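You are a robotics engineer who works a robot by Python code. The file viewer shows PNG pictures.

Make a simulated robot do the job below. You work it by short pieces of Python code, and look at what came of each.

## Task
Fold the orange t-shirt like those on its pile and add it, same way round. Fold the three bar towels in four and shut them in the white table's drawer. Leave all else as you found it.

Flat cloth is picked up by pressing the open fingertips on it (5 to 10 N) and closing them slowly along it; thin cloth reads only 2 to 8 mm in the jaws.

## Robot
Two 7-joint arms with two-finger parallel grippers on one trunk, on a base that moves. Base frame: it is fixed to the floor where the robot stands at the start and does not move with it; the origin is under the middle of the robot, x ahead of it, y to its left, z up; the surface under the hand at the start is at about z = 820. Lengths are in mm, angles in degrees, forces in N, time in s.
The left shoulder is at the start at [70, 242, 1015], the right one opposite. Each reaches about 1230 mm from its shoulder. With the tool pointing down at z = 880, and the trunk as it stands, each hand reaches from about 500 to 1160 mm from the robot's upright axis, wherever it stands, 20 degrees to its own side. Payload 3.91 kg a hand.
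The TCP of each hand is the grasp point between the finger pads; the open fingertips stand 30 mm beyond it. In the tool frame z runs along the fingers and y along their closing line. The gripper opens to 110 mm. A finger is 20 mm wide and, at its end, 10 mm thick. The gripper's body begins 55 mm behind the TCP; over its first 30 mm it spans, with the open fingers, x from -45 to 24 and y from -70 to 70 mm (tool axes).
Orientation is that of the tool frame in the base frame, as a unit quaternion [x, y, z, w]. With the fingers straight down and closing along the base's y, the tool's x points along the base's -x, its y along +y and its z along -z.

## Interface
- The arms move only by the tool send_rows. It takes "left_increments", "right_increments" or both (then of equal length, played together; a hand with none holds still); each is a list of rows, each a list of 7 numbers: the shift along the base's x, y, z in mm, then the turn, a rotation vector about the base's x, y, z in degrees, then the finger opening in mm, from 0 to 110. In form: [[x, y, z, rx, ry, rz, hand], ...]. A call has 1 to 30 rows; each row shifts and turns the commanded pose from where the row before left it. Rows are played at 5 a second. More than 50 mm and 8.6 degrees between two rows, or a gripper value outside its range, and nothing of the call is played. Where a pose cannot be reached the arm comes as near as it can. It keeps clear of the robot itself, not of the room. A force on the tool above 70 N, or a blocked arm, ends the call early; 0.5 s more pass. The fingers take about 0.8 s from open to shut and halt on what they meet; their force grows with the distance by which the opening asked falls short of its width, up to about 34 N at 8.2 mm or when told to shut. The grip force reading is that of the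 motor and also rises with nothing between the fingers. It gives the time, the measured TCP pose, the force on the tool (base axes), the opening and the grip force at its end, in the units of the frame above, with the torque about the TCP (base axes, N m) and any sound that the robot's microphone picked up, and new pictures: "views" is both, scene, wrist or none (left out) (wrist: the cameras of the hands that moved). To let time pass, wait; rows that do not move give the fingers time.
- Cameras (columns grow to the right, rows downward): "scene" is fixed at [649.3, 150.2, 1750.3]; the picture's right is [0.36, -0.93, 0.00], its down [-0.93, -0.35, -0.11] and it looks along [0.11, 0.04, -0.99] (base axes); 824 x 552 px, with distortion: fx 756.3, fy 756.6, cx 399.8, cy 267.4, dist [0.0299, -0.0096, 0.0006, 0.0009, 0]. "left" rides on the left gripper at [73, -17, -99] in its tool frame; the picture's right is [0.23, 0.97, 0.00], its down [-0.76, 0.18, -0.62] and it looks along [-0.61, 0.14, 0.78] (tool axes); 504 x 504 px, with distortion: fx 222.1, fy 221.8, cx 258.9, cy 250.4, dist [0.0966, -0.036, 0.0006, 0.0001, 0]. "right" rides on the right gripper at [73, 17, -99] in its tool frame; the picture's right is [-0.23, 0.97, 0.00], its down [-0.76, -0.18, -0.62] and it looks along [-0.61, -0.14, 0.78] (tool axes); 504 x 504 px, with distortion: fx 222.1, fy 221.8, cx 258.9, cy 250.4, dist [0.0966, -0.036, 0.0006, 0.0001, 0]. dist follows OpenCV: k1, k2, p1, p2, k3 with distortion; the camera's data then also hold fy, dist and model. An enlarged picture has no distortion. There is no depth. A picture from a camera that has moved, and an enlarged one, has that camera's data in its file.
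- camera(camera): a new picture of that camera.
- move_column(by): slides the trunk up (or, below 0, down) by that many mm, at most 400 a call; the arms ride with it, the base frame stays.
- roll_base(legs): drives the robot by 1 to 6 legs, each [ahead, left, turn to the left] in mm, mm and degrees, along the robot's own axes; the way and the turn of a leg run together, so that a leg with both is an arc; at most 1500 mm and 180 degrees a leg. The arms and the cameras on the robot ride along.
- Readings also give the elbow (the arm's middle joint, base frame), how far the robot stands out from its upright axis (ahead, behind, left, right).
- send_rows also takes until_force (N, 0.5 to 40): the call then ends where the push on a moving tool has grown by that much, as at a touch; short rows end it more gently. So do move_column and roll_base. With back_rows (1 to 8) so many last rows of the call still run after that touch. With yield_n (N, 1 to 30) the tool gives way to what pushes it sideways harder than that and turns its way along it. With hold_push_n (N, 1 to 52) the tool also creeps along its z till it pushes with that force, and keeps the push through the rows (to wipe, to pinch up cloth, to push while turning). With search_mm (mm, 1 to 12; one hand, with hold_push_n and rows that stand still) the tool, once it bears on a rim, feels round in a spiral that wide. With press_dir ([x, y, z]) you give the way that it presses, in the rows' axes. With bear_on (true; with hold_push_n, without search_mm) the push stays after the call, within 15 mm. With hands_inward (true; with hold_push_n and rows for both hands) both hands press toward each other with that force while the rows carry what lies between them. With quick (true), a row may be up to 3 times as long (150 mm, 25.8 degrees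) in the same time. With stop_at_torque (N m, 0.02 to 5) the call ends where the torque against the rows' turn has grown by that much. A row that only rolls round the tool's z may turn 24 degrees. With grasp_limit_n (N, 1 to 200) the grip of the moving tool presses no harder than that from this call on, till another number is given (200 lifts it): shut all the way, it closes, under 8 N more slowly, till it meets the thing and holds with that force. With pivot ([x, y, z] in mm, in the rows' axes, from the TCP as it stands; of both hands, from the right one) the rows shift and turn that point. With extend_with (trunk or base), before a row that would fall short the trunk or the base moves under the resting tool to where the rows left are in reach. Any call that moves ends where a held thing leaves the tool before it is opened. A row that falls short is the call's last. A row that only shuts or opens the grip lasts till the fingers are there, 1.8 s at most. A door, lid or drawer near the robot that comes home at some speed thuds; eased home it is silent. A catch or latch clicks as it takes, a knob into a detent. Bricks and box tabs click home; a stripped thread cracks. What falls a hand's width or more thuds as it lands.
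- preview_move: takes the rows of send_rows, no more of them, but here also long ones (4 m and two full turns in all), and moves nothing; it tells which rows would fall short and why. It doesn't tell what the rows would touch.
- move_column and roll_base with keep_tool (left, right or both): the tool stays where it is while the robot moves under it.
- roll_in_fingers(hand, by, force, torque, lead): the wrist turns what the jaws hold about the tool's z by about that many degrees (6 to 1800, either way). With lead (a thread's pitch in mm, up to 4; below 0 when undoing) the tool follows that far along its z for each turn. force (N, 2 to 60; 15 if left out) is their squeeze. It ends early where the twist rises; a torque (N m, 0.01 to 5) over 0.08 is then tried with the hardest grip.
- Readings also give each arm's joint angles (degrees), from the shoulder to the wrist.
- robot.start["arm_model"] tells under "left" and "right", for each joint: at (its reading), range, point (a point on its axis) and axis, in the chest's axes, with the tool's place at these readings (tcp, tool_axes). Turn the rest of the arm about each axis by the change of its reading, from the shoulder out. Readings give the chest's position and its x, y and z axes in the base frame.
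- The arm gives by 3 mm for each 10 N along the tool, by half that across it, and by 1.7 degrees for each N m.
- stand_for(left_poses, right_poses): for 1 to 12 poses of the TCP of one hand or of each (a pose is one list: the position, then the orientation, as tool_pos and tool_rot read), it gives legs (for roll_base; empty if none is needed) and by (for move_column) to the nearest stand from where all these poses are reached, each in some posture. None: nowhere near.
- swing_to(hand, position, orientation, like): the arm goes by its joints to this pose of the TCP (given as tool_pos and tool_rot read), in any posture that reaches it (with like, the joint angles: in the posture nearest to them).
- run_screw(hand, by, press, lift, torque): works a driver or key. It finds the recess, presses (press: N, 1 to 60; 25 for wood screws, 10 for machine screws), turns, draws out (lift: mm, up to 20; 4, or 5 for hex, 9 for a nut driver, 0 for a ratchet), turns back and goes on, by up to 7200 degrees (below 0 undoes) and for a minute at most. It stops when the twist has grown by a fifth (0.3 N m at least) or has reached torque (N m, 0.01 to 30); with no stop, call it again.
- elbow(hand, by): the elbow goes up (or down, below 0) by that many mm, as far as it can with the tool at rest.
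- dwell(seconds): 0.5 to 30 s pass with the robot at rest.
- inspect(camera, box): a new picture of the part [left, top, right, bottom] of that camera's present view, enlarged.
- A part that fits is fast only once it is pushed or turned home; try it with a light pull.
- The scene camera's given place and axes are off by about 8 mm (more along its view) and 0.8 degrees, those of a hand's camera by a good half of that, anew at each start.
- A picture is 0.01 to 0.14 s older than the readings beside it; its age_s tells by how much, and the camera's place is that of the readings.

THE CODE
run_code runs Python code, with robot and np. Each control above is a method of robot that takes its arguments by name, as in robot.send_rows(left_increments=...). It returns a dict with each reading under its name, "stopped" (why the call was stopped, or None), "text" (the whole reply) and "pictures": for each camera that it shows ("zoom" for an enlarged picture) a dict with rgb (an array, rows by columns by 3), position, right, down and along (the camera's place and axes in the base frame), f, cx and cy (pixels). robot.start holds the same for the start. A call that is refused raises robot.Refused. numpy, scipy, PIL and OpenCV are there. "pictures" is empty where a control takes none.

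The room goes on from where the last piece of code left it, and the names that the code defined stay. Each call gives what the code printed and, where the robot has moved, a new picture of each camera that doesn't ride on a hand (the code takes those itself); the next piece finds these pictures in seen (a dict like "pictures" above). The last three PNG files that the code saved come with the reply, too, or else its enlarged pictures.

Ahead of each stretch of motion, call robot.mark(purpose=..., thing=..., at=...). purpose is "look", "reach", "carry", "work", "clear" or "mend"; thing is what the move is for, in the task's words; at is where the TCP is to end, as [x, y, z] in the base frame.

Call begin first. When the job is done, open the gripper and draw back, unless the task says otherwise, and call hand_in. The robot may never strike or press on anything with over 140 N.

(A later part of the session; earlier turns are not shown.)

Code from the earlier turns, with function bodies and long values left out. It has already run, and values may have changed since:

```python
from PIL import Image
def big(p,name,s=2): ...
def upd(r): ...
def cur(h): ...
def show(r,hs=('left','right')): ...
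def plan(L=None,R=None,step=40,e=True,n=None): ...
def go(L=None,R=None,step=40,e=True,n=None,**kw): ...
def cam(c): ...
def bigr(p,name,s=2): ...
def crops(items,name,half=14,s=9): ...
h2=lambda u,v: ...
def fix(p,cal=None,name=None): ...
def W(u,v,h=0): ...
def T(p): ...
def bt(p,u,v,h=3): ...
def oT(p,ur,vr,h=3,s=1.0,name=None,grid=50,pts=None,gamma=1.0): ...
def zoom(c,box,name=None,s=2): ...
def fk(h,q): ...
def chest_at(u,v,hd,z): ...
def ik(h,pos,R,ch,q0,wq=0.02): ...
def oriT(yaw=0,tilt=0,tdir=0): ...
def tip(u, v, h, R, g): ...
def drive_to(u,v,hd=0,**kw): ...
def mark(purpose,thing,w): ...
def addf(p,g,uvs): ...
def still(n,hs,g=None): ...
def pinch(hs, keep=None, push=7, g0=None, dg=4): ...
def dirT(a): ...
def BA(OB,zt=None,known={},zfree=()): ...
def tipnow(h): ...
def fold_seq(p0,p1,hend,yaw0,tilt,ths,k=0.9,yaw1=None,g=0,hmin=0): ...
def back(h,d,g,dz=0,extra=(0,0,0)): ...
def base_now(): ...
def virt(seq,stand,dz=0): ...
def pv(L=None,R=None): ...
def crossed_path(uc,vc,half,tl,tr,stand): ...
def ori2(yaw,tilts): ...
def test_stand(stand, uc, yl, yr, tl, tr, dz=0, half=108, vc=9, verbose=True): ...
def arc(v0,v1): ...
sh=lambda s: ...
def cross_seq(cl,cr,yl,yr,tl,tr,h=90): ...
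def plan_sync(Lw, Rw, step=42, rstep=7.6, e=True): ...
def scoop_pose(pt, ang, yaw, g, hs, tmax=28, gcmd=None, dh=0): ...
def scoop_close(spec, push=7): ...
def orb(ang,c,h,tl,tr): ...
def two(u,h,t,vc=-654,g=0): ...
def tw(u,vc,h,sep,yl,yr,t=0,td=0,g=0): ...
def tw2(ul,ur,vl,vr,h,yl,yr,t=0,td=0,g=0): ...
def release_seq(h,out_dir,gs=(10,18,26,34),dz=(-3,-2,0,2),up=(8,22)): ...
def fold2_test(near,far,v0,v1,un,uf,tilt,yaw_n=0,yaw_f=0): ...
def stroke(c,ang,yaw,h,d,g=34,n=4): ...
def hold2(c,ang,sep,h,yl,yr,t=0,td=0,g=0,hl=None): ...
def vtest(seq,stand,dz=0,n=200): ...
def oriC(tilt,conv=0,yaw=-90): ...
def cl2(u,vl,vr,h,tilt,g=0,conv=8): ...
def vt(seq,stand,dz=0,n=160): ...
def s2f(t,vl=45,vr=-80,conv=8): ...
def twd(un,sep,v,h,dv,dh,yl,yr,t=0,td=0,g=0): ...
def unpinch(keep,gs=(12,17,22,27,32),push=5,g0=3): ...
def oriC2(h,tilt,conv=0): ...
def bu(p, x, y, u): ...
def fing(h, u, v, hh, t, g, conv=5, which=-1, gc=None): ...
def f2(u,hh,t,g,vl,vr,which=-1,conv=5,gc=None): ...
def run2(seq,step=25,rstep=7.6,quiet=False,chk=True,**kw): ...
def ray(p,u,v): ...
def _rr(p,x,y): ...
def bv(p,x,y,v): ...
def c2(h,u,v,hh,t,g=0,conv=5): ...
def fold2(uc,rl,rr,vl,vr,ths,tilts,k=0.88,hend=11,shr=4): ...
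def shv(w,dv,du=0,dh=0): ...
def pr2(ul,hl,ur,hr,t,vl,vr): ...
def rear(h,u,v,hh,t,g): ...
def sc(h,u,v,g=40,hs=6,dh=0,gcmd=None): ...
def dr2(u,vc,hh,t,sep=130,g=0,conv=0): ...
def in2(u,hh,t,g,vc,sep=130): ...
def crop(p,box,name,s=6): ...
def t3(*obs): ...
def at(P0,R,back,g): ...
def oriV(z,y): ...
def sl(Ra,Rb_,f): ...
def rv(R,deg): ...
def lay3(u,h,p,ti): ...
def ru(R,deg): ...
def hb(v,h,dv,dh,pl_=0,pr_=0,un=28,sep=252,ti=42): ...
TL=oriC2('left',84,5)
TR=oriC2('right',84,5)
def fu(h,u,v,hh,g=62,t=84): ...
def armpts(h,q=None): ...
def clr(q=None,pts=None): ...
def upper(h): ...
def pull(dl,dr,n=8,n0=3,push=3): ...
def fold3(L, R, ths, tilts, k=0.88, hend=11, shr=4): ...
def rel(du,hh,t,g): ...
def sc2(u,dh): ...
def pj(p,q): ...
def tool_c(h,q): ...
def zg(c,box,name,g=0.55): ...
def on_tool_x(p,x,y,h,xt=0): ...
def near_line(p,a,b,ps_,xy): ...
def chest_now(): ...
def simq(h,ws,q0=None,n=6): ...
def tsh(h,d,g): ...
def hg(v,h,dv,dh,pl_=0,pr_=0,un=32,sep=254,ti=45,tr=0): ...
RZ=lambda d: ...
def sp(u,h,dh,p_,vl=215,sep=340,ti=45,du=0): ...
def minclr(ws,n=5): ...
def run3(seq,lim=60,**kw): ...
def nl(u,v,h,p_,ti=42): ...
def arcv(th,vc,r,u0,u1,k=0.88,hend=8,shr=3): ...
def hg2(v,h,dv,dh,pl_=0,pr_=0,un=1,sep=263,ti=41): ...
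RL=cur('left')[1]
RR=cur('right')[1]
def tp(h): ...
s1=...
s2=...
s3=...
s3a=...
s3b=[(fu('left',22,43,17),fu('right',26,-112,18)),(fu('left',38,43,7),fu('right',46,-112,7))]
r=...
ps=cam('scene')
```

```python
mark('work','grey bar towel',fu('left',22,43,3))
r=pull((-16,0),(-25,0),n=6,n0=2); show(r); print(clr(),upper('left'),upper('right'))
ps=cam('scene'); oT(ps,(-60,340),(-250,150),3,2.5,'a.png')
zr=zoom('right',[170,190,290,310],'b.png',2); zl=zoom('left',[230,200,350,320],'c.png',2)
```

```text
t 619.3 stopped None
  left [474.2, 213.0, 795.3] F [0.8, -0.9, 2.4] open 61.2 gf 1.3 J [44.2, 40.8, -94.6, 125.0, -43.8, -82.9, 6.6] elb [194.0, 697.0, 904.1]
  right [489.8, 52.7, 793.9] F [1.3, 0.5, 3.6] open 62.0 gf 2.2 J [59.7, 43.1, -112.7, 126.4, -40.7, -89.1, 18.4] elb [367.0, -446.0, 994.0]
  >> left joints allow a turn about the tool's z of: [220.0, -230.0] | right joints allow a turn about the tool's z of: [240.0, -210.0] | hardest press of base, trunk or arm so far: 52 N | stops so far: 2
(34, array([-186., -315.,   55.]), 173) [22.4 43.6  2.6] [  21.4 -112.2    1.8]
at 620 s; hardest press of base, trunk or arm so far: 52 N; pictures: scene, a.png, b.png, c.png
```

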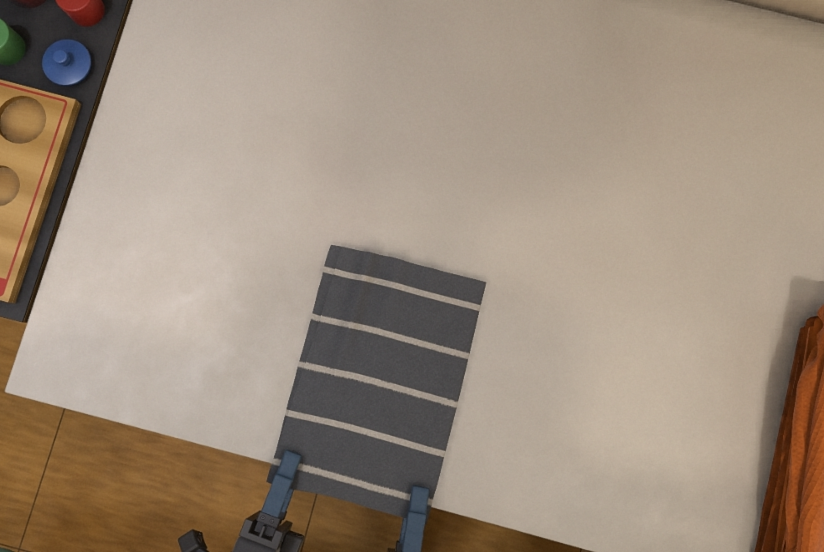

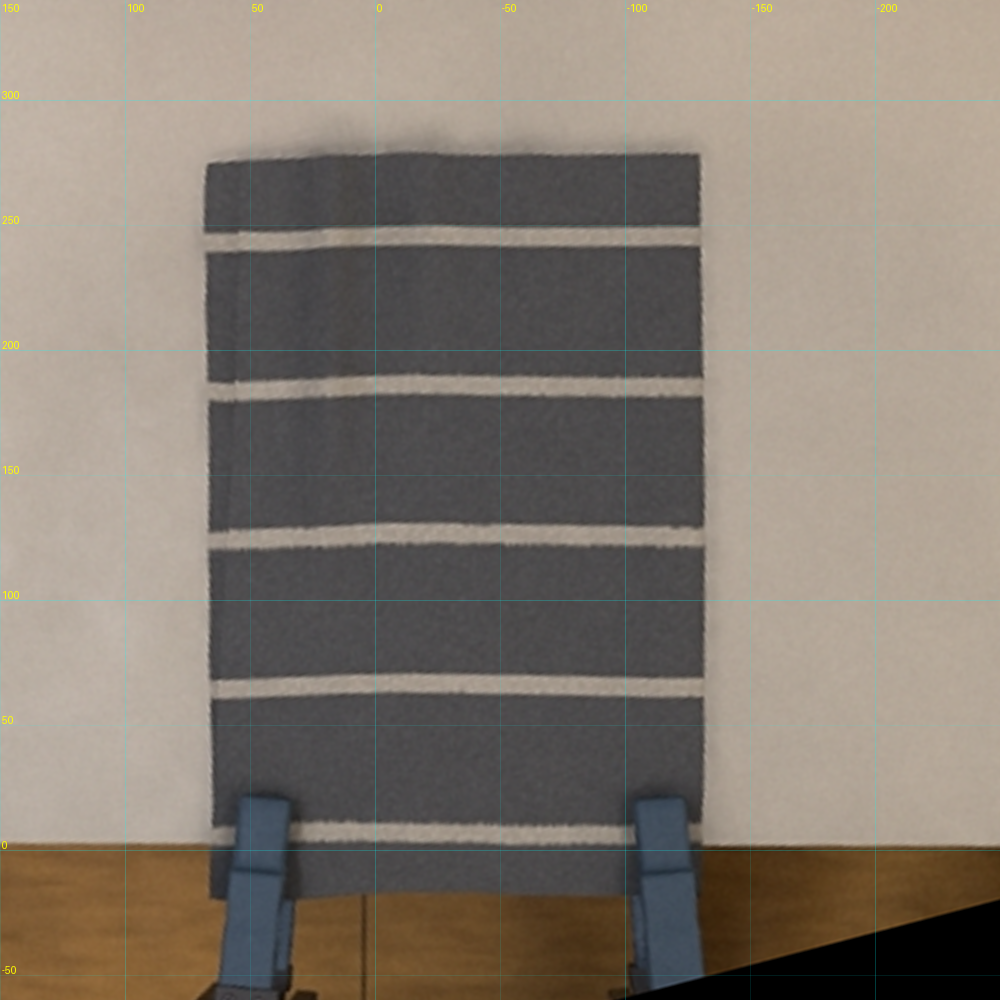

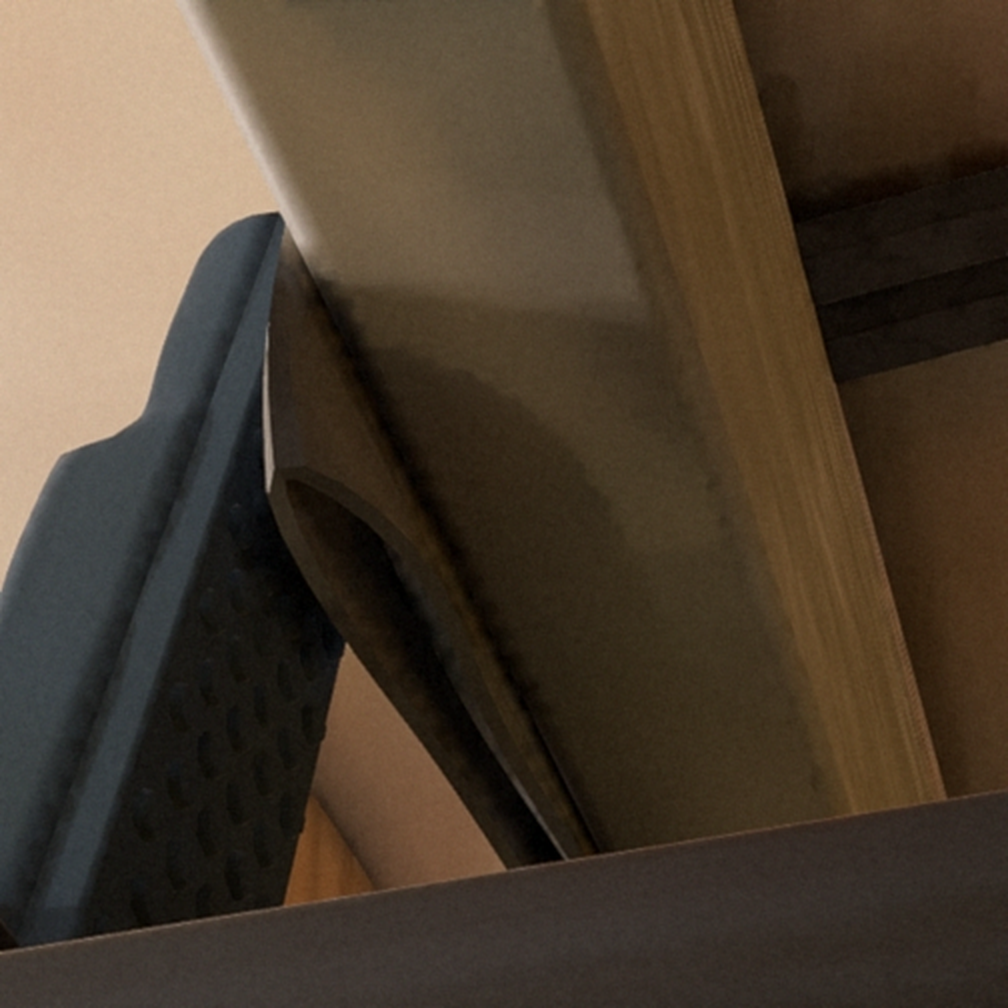

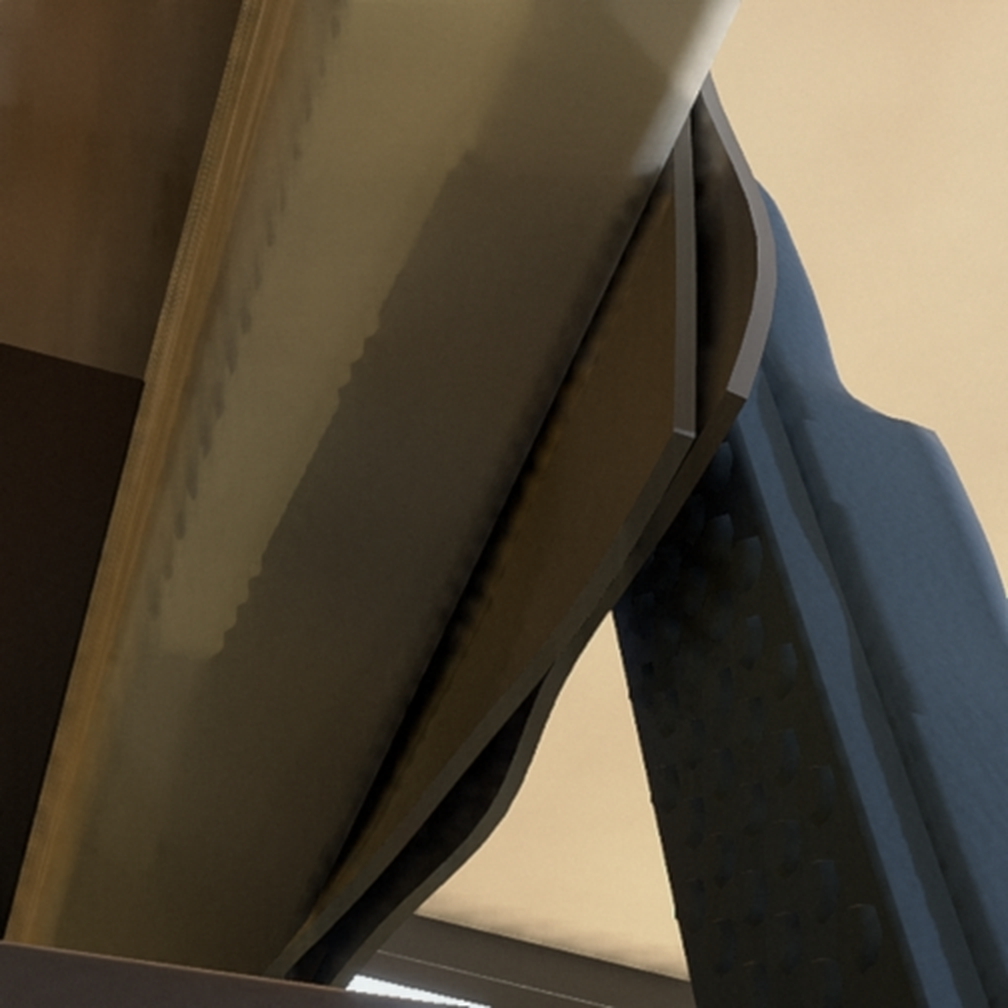

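```python
import inspect as _i
print(tipnow('left'),tipnow('right'),clr())
```

```text
[ 19.2  43.6 -27.8] [  18.4 -112.1  -29. ] (34, array([-186., -315.,   55.]), 173)
at 620 s; hardest press of base, trunk or arm so far: 52 N; pictures: none, as the robot has not moved
```

```python
vl,vr=44,-112
seq=[f2(8,-54,84,62,vl,vr),f2(-3,-48,84,58,vl,vr),f2(-3,-24,84,38,vl,vr),f2(-3,-2,84,18,vl,vr),f2(-3,-1,84,10,vl,vr,gc=8),f2(-3,-1,84,4,vl,vr,gc=0)]
print(minclr([x[1] for x in seq]))
print(upper('left'),upper('right'))
p=cam('scene'); oT(p,(-120,350),(-300,200),3,1.6,'a.png')
pl=cam('left'); big(pl,'b.png',1.5) if False else Image.fromarray(np.asarray(pl['rgb'])).save('b.png')
pr=cam('right'); Image.fromarray(np.asarray(pr['rgb'])).save('c.png')
```

```text
33
[22.4 43.6  2.6] [  21.4 -112.2    1.8]
at 620 s; hardest press of base, trunk or arm so far: 52 N; pictures: a.png, b.png, c.png
```

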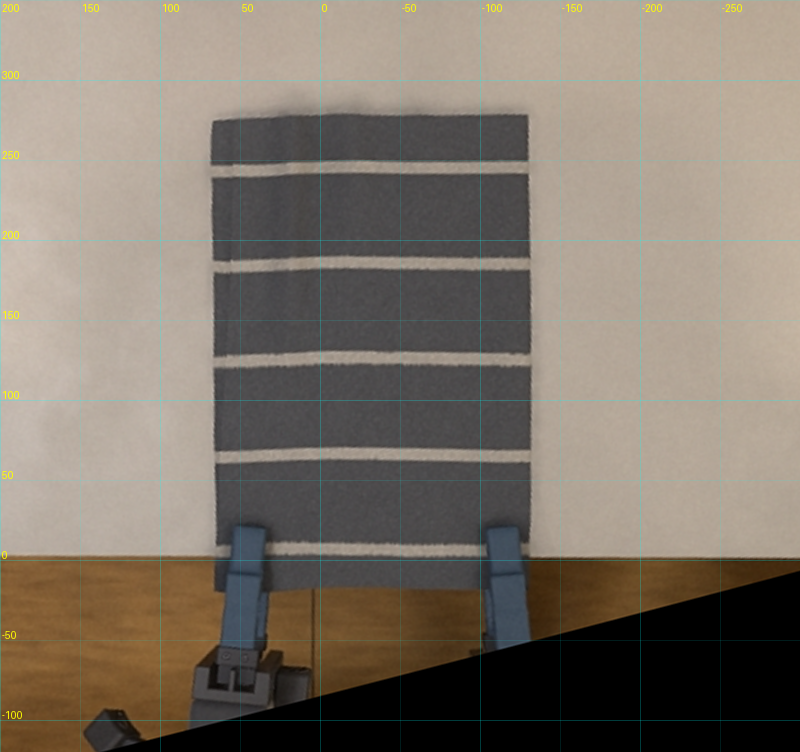

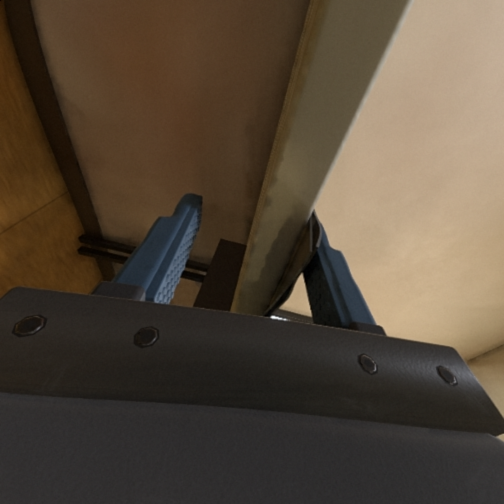

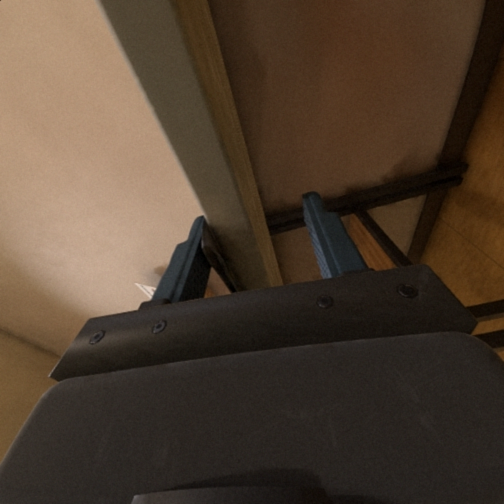

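```python
mark('reach','grey bar towel',seq[-1][0])
r=run3(seq,lim=25,step=8)
r=upd(robot.send_rows(**still(2,['left','right']))); show(r)
p=cam('scene'); oT(p,(-120,350),(-300,200),3,1.6,'a.png')
zg('left',(190,170,370,350),'b.png'); zg('right',(150,170,330,350),'c.png')
print(tipnow('left'),tipnow('right'))
```

```text
predicted clearance 33
t 621.8 stopped None
  left [452.1, 210.7, 824.8] F [0.1, 0.4, 3.4] open 2.7 gf 33.5 J [44.2, 41.2, -94.4, 129.3, -43.4, -85.8, 3.7] elb [192.0, 700.0, 907.0]
  right [468.9, 50.9, 824.4] F [0.1, 0.8, 4.0] open 2.7 gf 34.1 J [60.2, 44.1, -112.4, 130.9, -40.3, -91.2, 15.6] elb [364.0, -454.0, 1001.0]
  >> left joints allow a turn about the tool's z of: [220.0, -240.0] | right joints allow a turn about the tool's z of: [250.0, -210.0] | hardest press of base, trunk or arm so far: 52 N | stops so far: 2
clearance (54, array([-201., -317.,   76.]), 180)
t 622.3 stopped None
  left [452.1, 210.6, 824.7] F [0.2, 0.6, 3.8] open 2.7 gf 34.3 J [44.2, 41.2, -94.4, 129.3, -43.7, -85.8, 3.8] elb [192.0, 700.0, 907.0]
  right [468.9, 50.9, 824.3] F [0.0, 0.7, 4.4] open 2.7 gf 34.1 J [60.2, 44.1, -112.4, 130.8, -40.3, -91.2, 15.6] elb [364.0, -453.0, 1001.0]
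  >> left joints allow a turn about the tool's z of: [220.0, -240.0] | right joints allow a turn about the tool's z of: [250.0, -210.0] | hardest press of base, trunk or arm so far: 52 N | stops so far: 2
[-3.  43.6  1.7] [  -2.6 -111.7    1.4]
at 622 s; hardest press of base, trunk or arm so far: 52 N; pictures: scene, a.png, b.png, c.png
```

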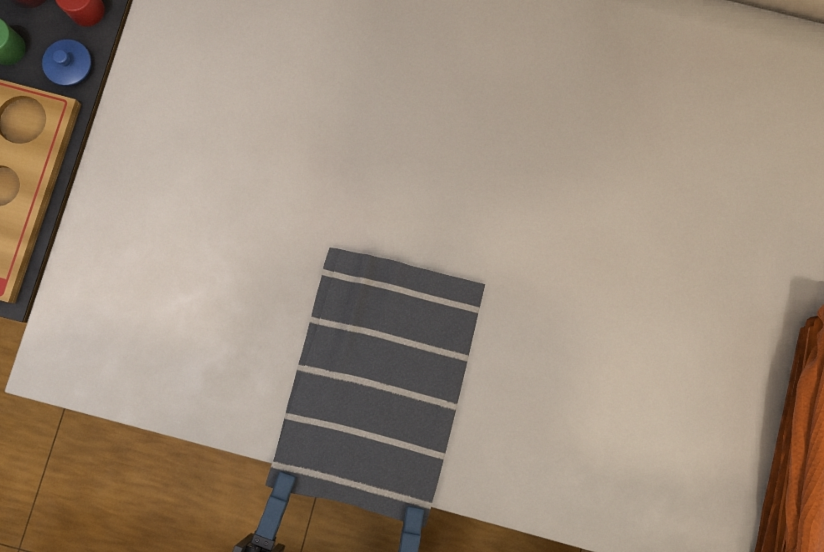

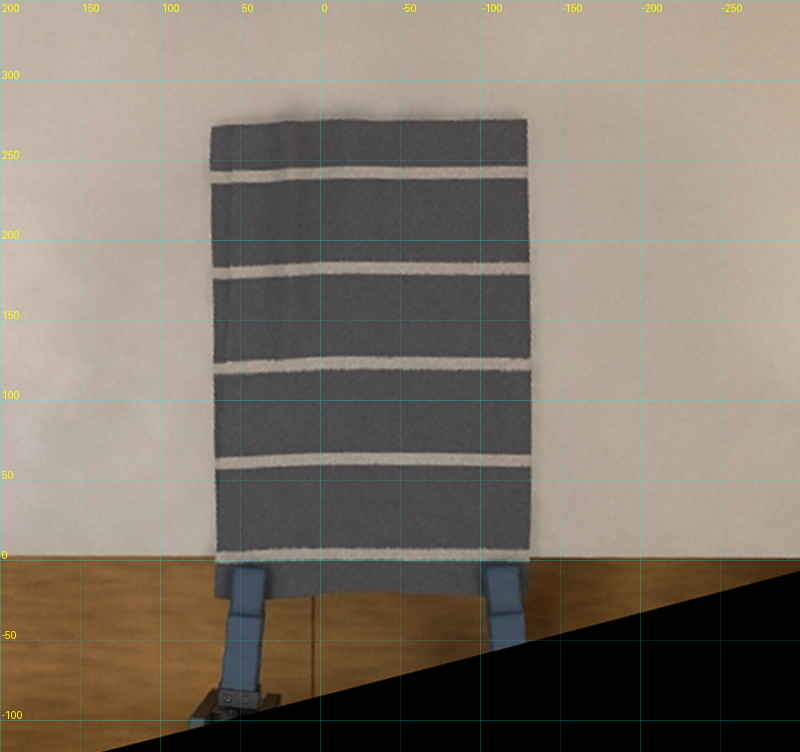

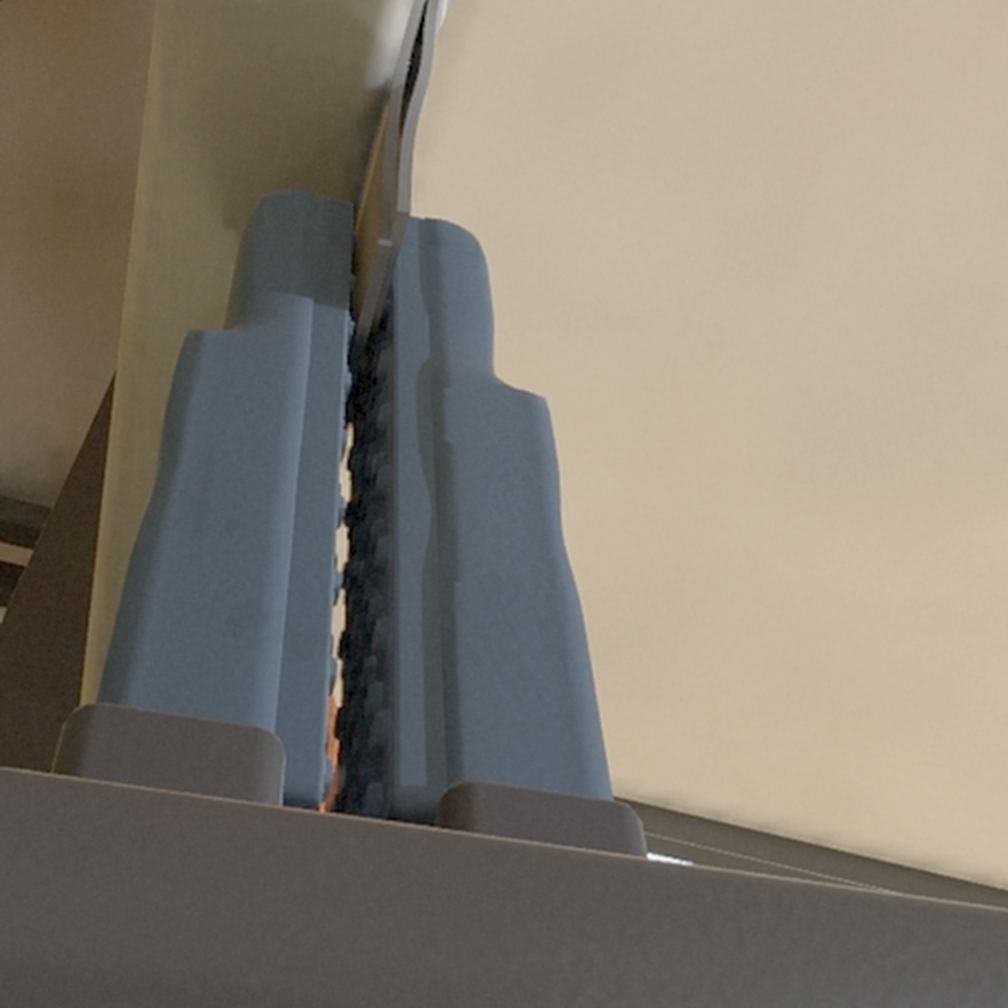

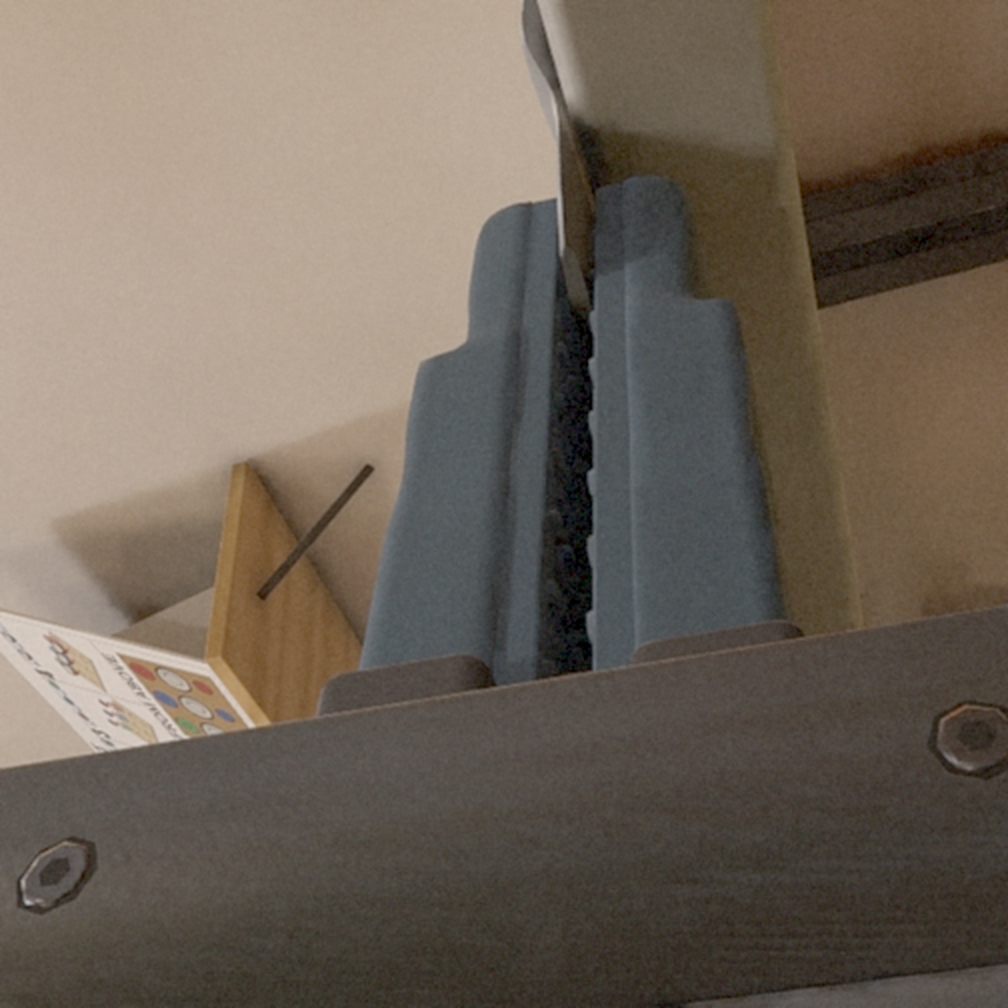

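```python
seq=fold3((124.5,127.5,44,46),(127,129.5,-112,-110),[12,25,45,68,90,115,140,158,172],[80,73,58,38,18,-4,-23,-34,-40])
mark('work','grey bar towel',seq[-1][0])
r=run3(seq,lim=45,step=26)
p=cam('scene'); oT(p,(0,400),(-300,200),3,1.6,'a.png')
zg('left',(130,110,400,380),'b.png'); zg('right',(120,110,390,380),'c.png')
print(tipnow('left'),tipnow('right'))
```

```text
predicted clearance 58
t 626.8 stopped None
  left [749.0, 242.9, 867.7] F [-0.2, -0.1, 0.1] open 2.7 gf 34.2 J [77.2, 17.3, -88.0, 57.3, 110.5, -108.1, -45.0] elb [428.0, 520.0, 1102.0]
  right [769.7, 83.8, 868.3] F [0.0, 1.3, -0.1] open 2.7 gf 33.5 J [78.4, 20.0, -90.4, 57.6, 112.0, -108.3, -47.8] elb [502.0, -237.0, 1113.0]
  >> left joints allow a turn about the tool's z of: [120.0, -230.0] | right joints allow a turn about the tool's z of: [230.0, -120.0] | hardest press of base, trunk or arm so far: 52 N | stops so far: 2
clearance (251, array([  66., -365.,  270.]), 289)
[246.7  45.5  24.8] [ 250.9 -109.8   25.5]
at 627 s; hardest press of base, trunk or arm so far: 52 N; pictures: scene, a.png, b.png, c.png
```

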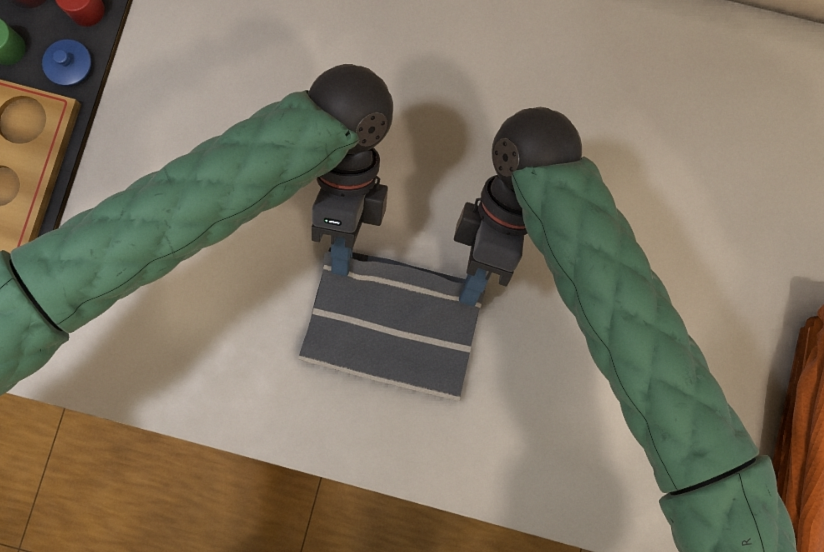

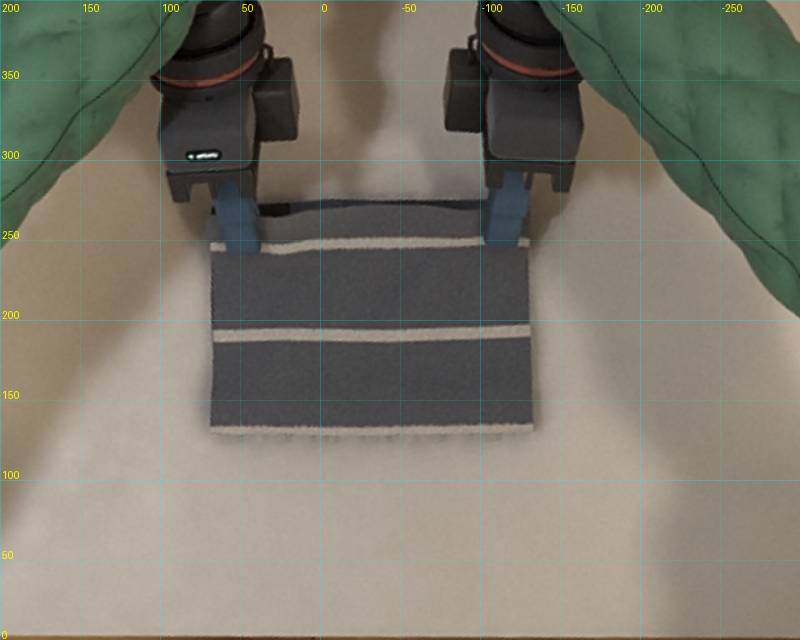

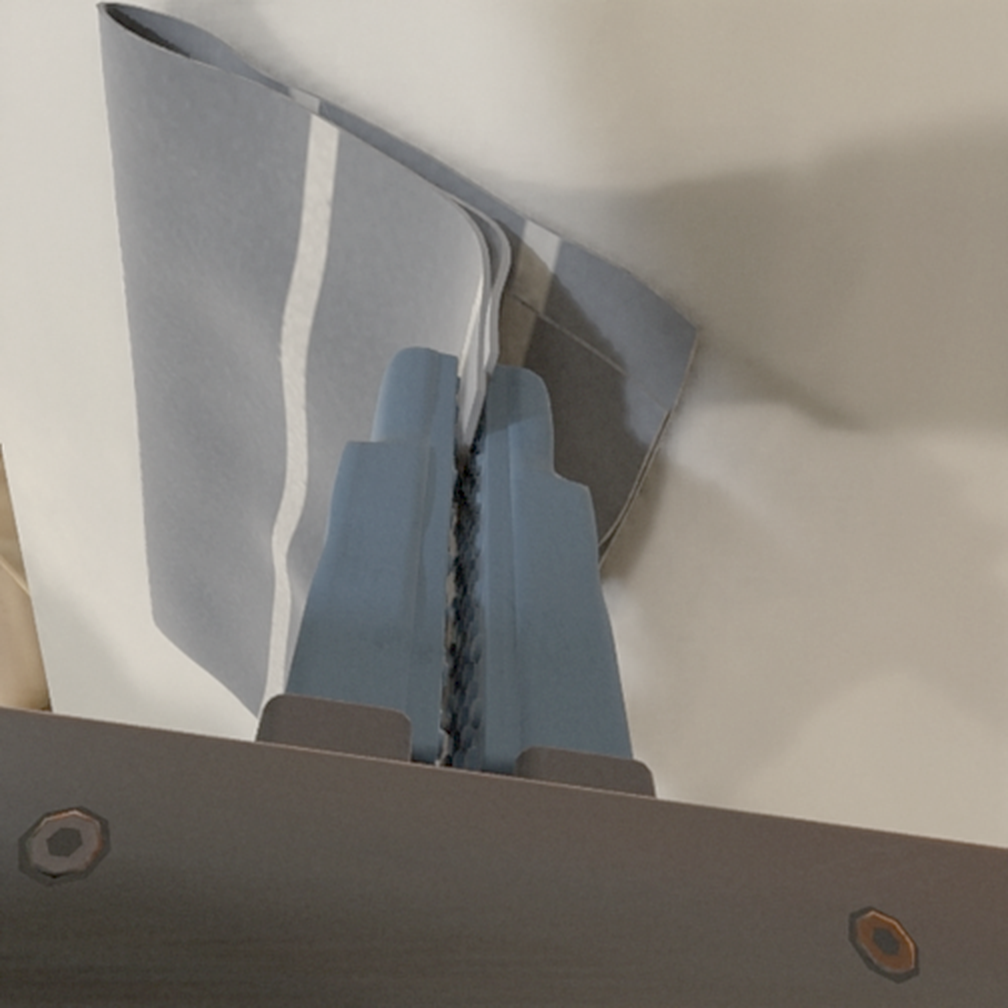

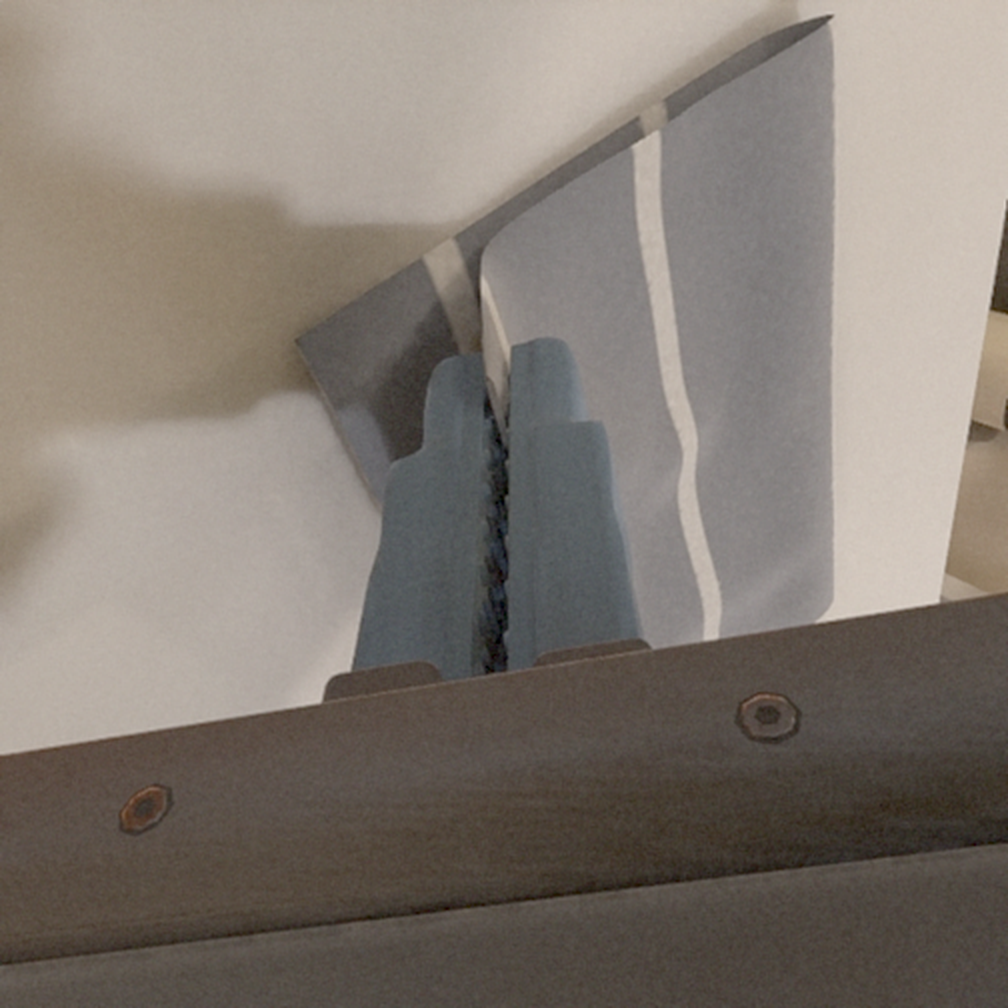

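```python
ul,ur=251,256; vl,vr=45.5,-110
seq=[(c2('left',ul,vl,13,-40),c2('right',ur,vr,13,-40))]
mark('work','grey bar towel',seq[-1][0])
r=run3(seq,lim=45,step=10)
seq=[(rear('left',ul+du,vl,hh,t,g),rear('right',ur+du,vr,hh,t,g)) for du,hh,t,g in [(0,21,-39,13),(14,21,-31,16),(32,21,-20,24),(42,36,-8,34)]]
mark('clear','grey bar towel',seq[-1][0])
r=run3(seq,lim=45,step=12)
p=cam('scene'); oT(p,(0,400),(-300,200),5,1.6,'a.png')
pl=cam('left'); pr=cam('right')
Image.fromarray(np.hstack([(255*(np.asarray(x['rgb'])/255.)**0.7).astype(np.uint8) for x in (pl,pr)])).resize((1512,756),Image.LANCZOS).save('b.png')
print(tipnow('left'),tipnow('right'))
```

```text
predicted clearance 260
t 628.2 stopped None
  left [754.3, 244.7, 855.1] F [-0.2, -0.5, 0.3] open 2.7 gf 34.4 J [76.5, 16.3, -88.0, 54.8, 110.0, -108.4, -46.5] elb [430.0, 511.0, 1096.0]
  right [774.9, 83.5, 855.8] F [0.0, 1.3, -0.3] open 2.7 gf 34.1 J [77.7, 19.2, -90.3, 55.6, 111.4, -108.0, -48.7] elb [502.0, -230.0, 1106.0]
  >> left joints allow a turn about the tool's z of: [120.0, -230.0] | right joints allow a turn about the tool's z of: [230.0, -120.0] | hardest press of base, trunk or arm so far: 52 N | stops so far: 2
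clearance (244, array([  67., -360.,  262.]), 282)
predicted clearance 254
t 630.9 stopped None
  left [795.9, 247.1, 883.5] F [-0.4, 0.3, -0.2] open 32.8 gf 0.1 J [80.9, 23.0, -89.5, 70.7, 91.8, -85.6, -42.8] elb [414.0, 570.0, 1137.0]
  right [817.8, 88.7, 883.8] F [0.2, 0.9, -0.5] open 32.8 gf 0.0 J [82.2, 25.9, -91.7, 71.0, 93.7, -84.6, -45.3] elb [495.0, -290.0, 1149.0]
  >> left joints allow a turn about the tool's z of: [120.0, -210.0] | right joints allow a turn about the tool's z of: [220.0, -120.0] | hardest press of base, trunk or arm so far: 52 N | stops so far: 2
clearance (288, array([  57., -401.,  309.]), 325)
[308.8  44.8  33.9] [ 314.4 -109.8   34.2]
at 631 s; hardest press of base, trunk or arm so far: 52 N; pictures: scene, a.png, b.png
```

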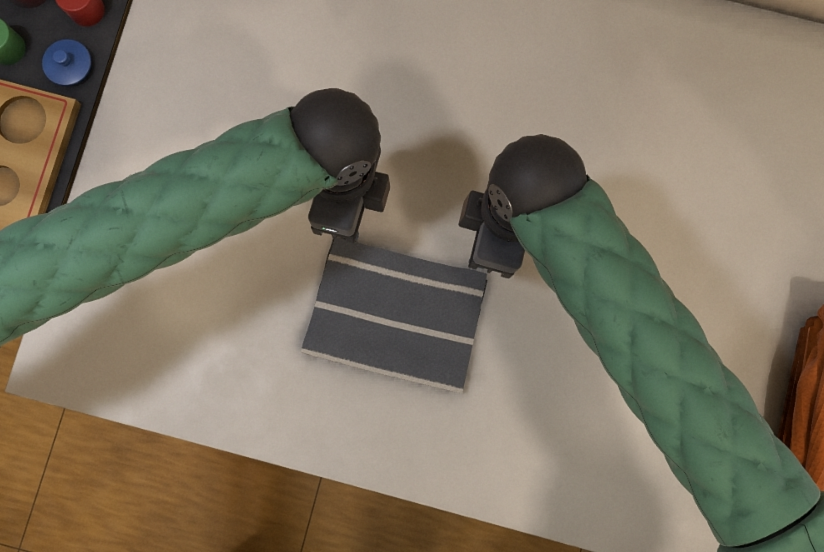

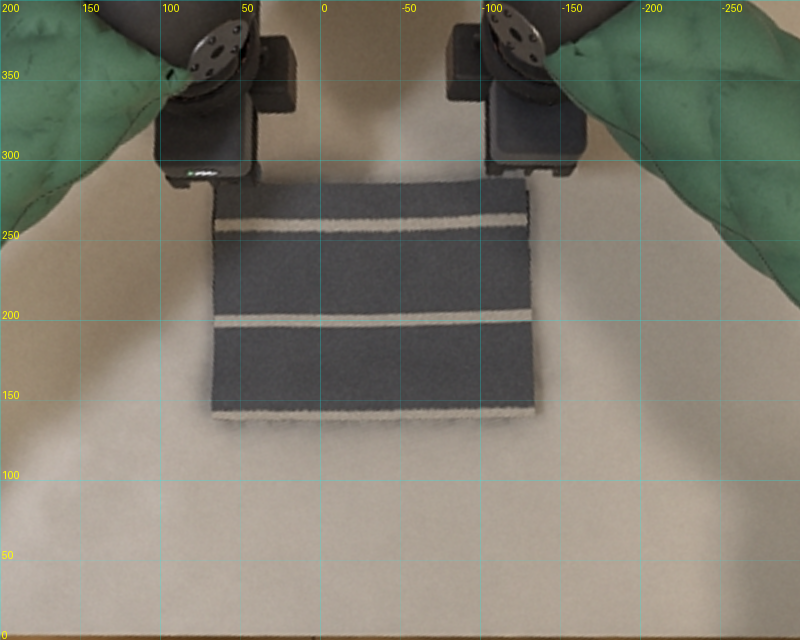

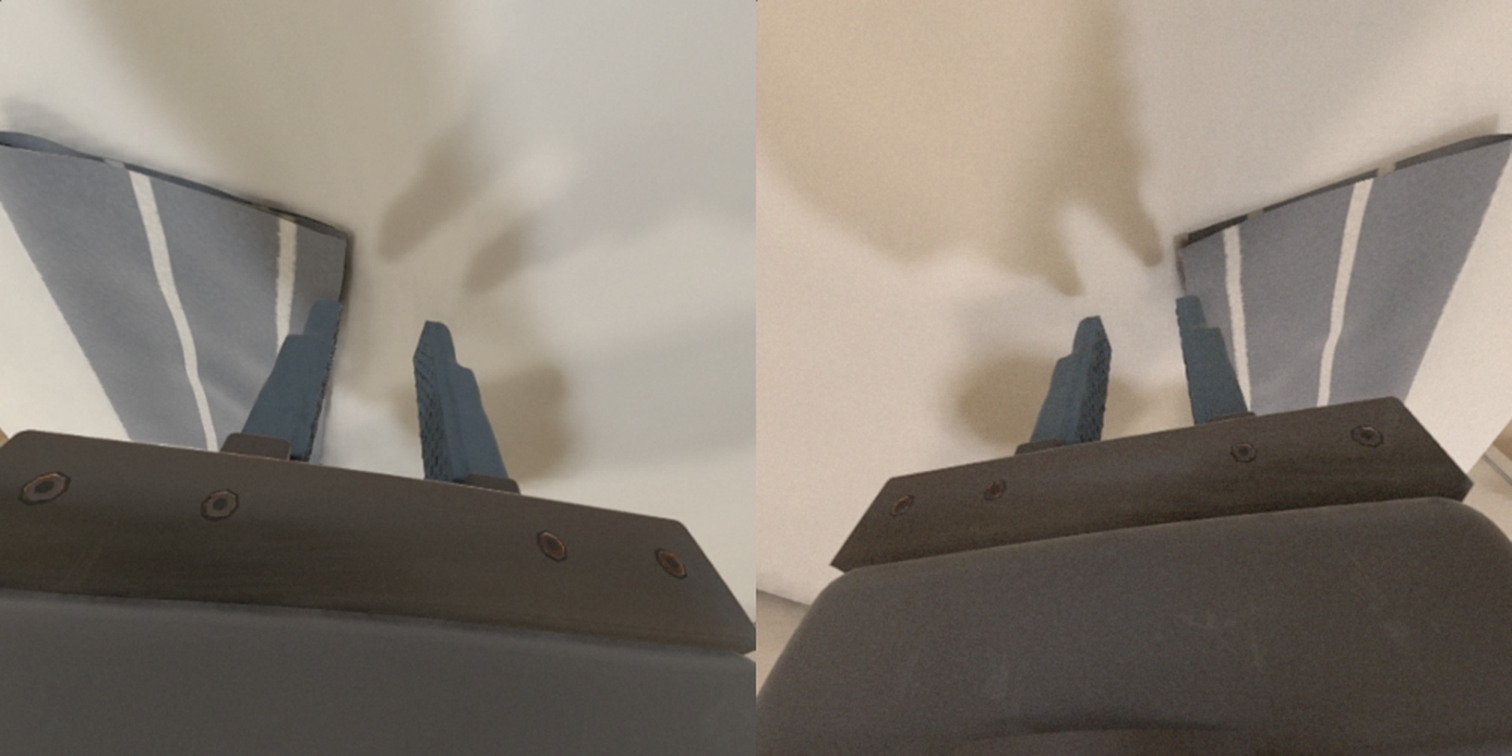

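```python
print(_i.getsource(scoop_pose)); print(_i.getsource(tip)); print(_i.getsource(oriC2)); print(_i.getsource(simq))
ucl,ucr,vc=139,141,-33
for dh in (34,14,4):
    for h,u,v in(('left',ucl+35,vc+65),('right',ucr+35,vc-65)):
        w=sc(h,u,v,dh=dh); z=w[1].apply([0,0,1]); y=w[1].apply([0,1,0])
        print(h,dh,np.round(T(w[0]+30*z+y*w[2]/2),1),np.round(T(w[0]+30*z-y*w[2]/2),1),w[2],np.round(np.degrees((w[1]*cur(h)[1].inv()).magnitude())))
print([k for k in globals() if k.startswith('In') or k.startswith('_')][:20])
```

```text
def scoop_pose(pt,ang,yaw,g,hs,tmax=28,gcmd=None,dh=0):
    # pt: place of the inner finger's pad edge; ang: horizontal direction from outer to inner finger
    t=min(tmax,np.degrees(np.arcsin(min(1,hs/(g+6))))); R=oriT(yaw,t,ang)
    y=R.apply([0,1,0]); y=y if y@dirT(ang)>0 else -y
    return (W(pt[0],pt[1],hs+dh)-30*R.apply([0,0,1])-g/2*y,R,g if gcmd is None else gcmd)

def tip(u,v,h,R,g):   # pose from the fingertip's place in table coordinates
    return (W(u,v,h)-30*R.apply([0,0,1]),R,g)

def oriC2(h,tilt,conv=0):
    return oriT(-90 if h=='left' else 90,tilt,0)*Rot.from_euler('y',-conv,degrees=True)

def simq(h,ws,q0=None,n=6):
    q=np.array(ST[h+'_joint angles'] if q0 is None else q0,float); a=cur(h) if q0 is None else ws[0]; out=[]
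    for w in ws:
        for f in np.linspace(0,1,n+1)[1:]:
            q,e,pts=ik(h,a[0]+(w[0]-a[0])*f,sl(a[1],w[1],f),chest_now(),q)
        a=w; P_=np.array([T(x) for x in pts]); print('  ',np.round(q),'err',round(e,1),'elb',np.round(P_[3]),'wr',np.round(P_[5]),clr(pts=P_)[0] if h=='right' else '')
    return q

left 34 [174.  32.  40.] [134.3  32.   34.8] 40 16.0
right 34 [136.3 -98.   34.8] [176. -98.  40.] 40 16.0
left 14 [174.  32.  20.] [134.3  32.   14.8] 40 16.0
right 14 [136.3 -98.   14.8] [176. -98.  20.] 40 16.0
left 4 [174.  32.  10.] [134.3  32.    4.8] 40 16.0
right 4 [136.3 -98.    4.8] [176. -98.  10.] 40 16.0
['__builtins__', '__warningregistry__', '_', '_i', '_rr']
at 631 s; hardest press of base, trunk or arm so far: 52 N; pictures: none, as the robot has not moved
```

```python
seq=[(sc('left',ucl+35+du,vc+65+dv,dh=dh),sc('right',ucr+35+du,vc-65-dv,dh=dh)) for du,dv,dh in ((20,2,34),(2,0,16),(0,0,4))]
mark('reach','grey bar towel',seq[-1][0])
r=run3(seq,lim=60,step=28)
pl=cam('left'); pr=cam('right')
zg('left',(160,130,380,350),'b.png'); zg('right',(140,130,360,350),'c.png')
```

```text
predicted clearance 246
t 633.9 stopped None
  left [635.5, 215.0, 857.2] F [-0.1, -0.3, 0.1] open 38.6 gf 0.1 J [80.6, 32.4, -96.0, 103.5, 71.9, -79.0, -16.6] elb [369.0, 648.0, 1137.0]
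  right [651.4, 85.4, 856.1] F [0.1, 0.7, -0.2] open 38.6 gf 0.1 J [81.6, 36.5, -97.4, 104.9, 72.1, -77.1, -18.6] elb [458.0, -384.0, 1147.0]
  >> left joints allow a turn about the tool's z of: [150.0, -210.0] | right joints allow a turn about the tool's z of: [200.0, -150.0] | hardest press of base, trunk or arm so far: 52 N | stops so far: 2
clearance (249, array([  44., -310.,  270.]), 324)
at 634 s; hardest press of base, trunk or arm so far: 52 N; pictures: scene, b.png, c.png
```

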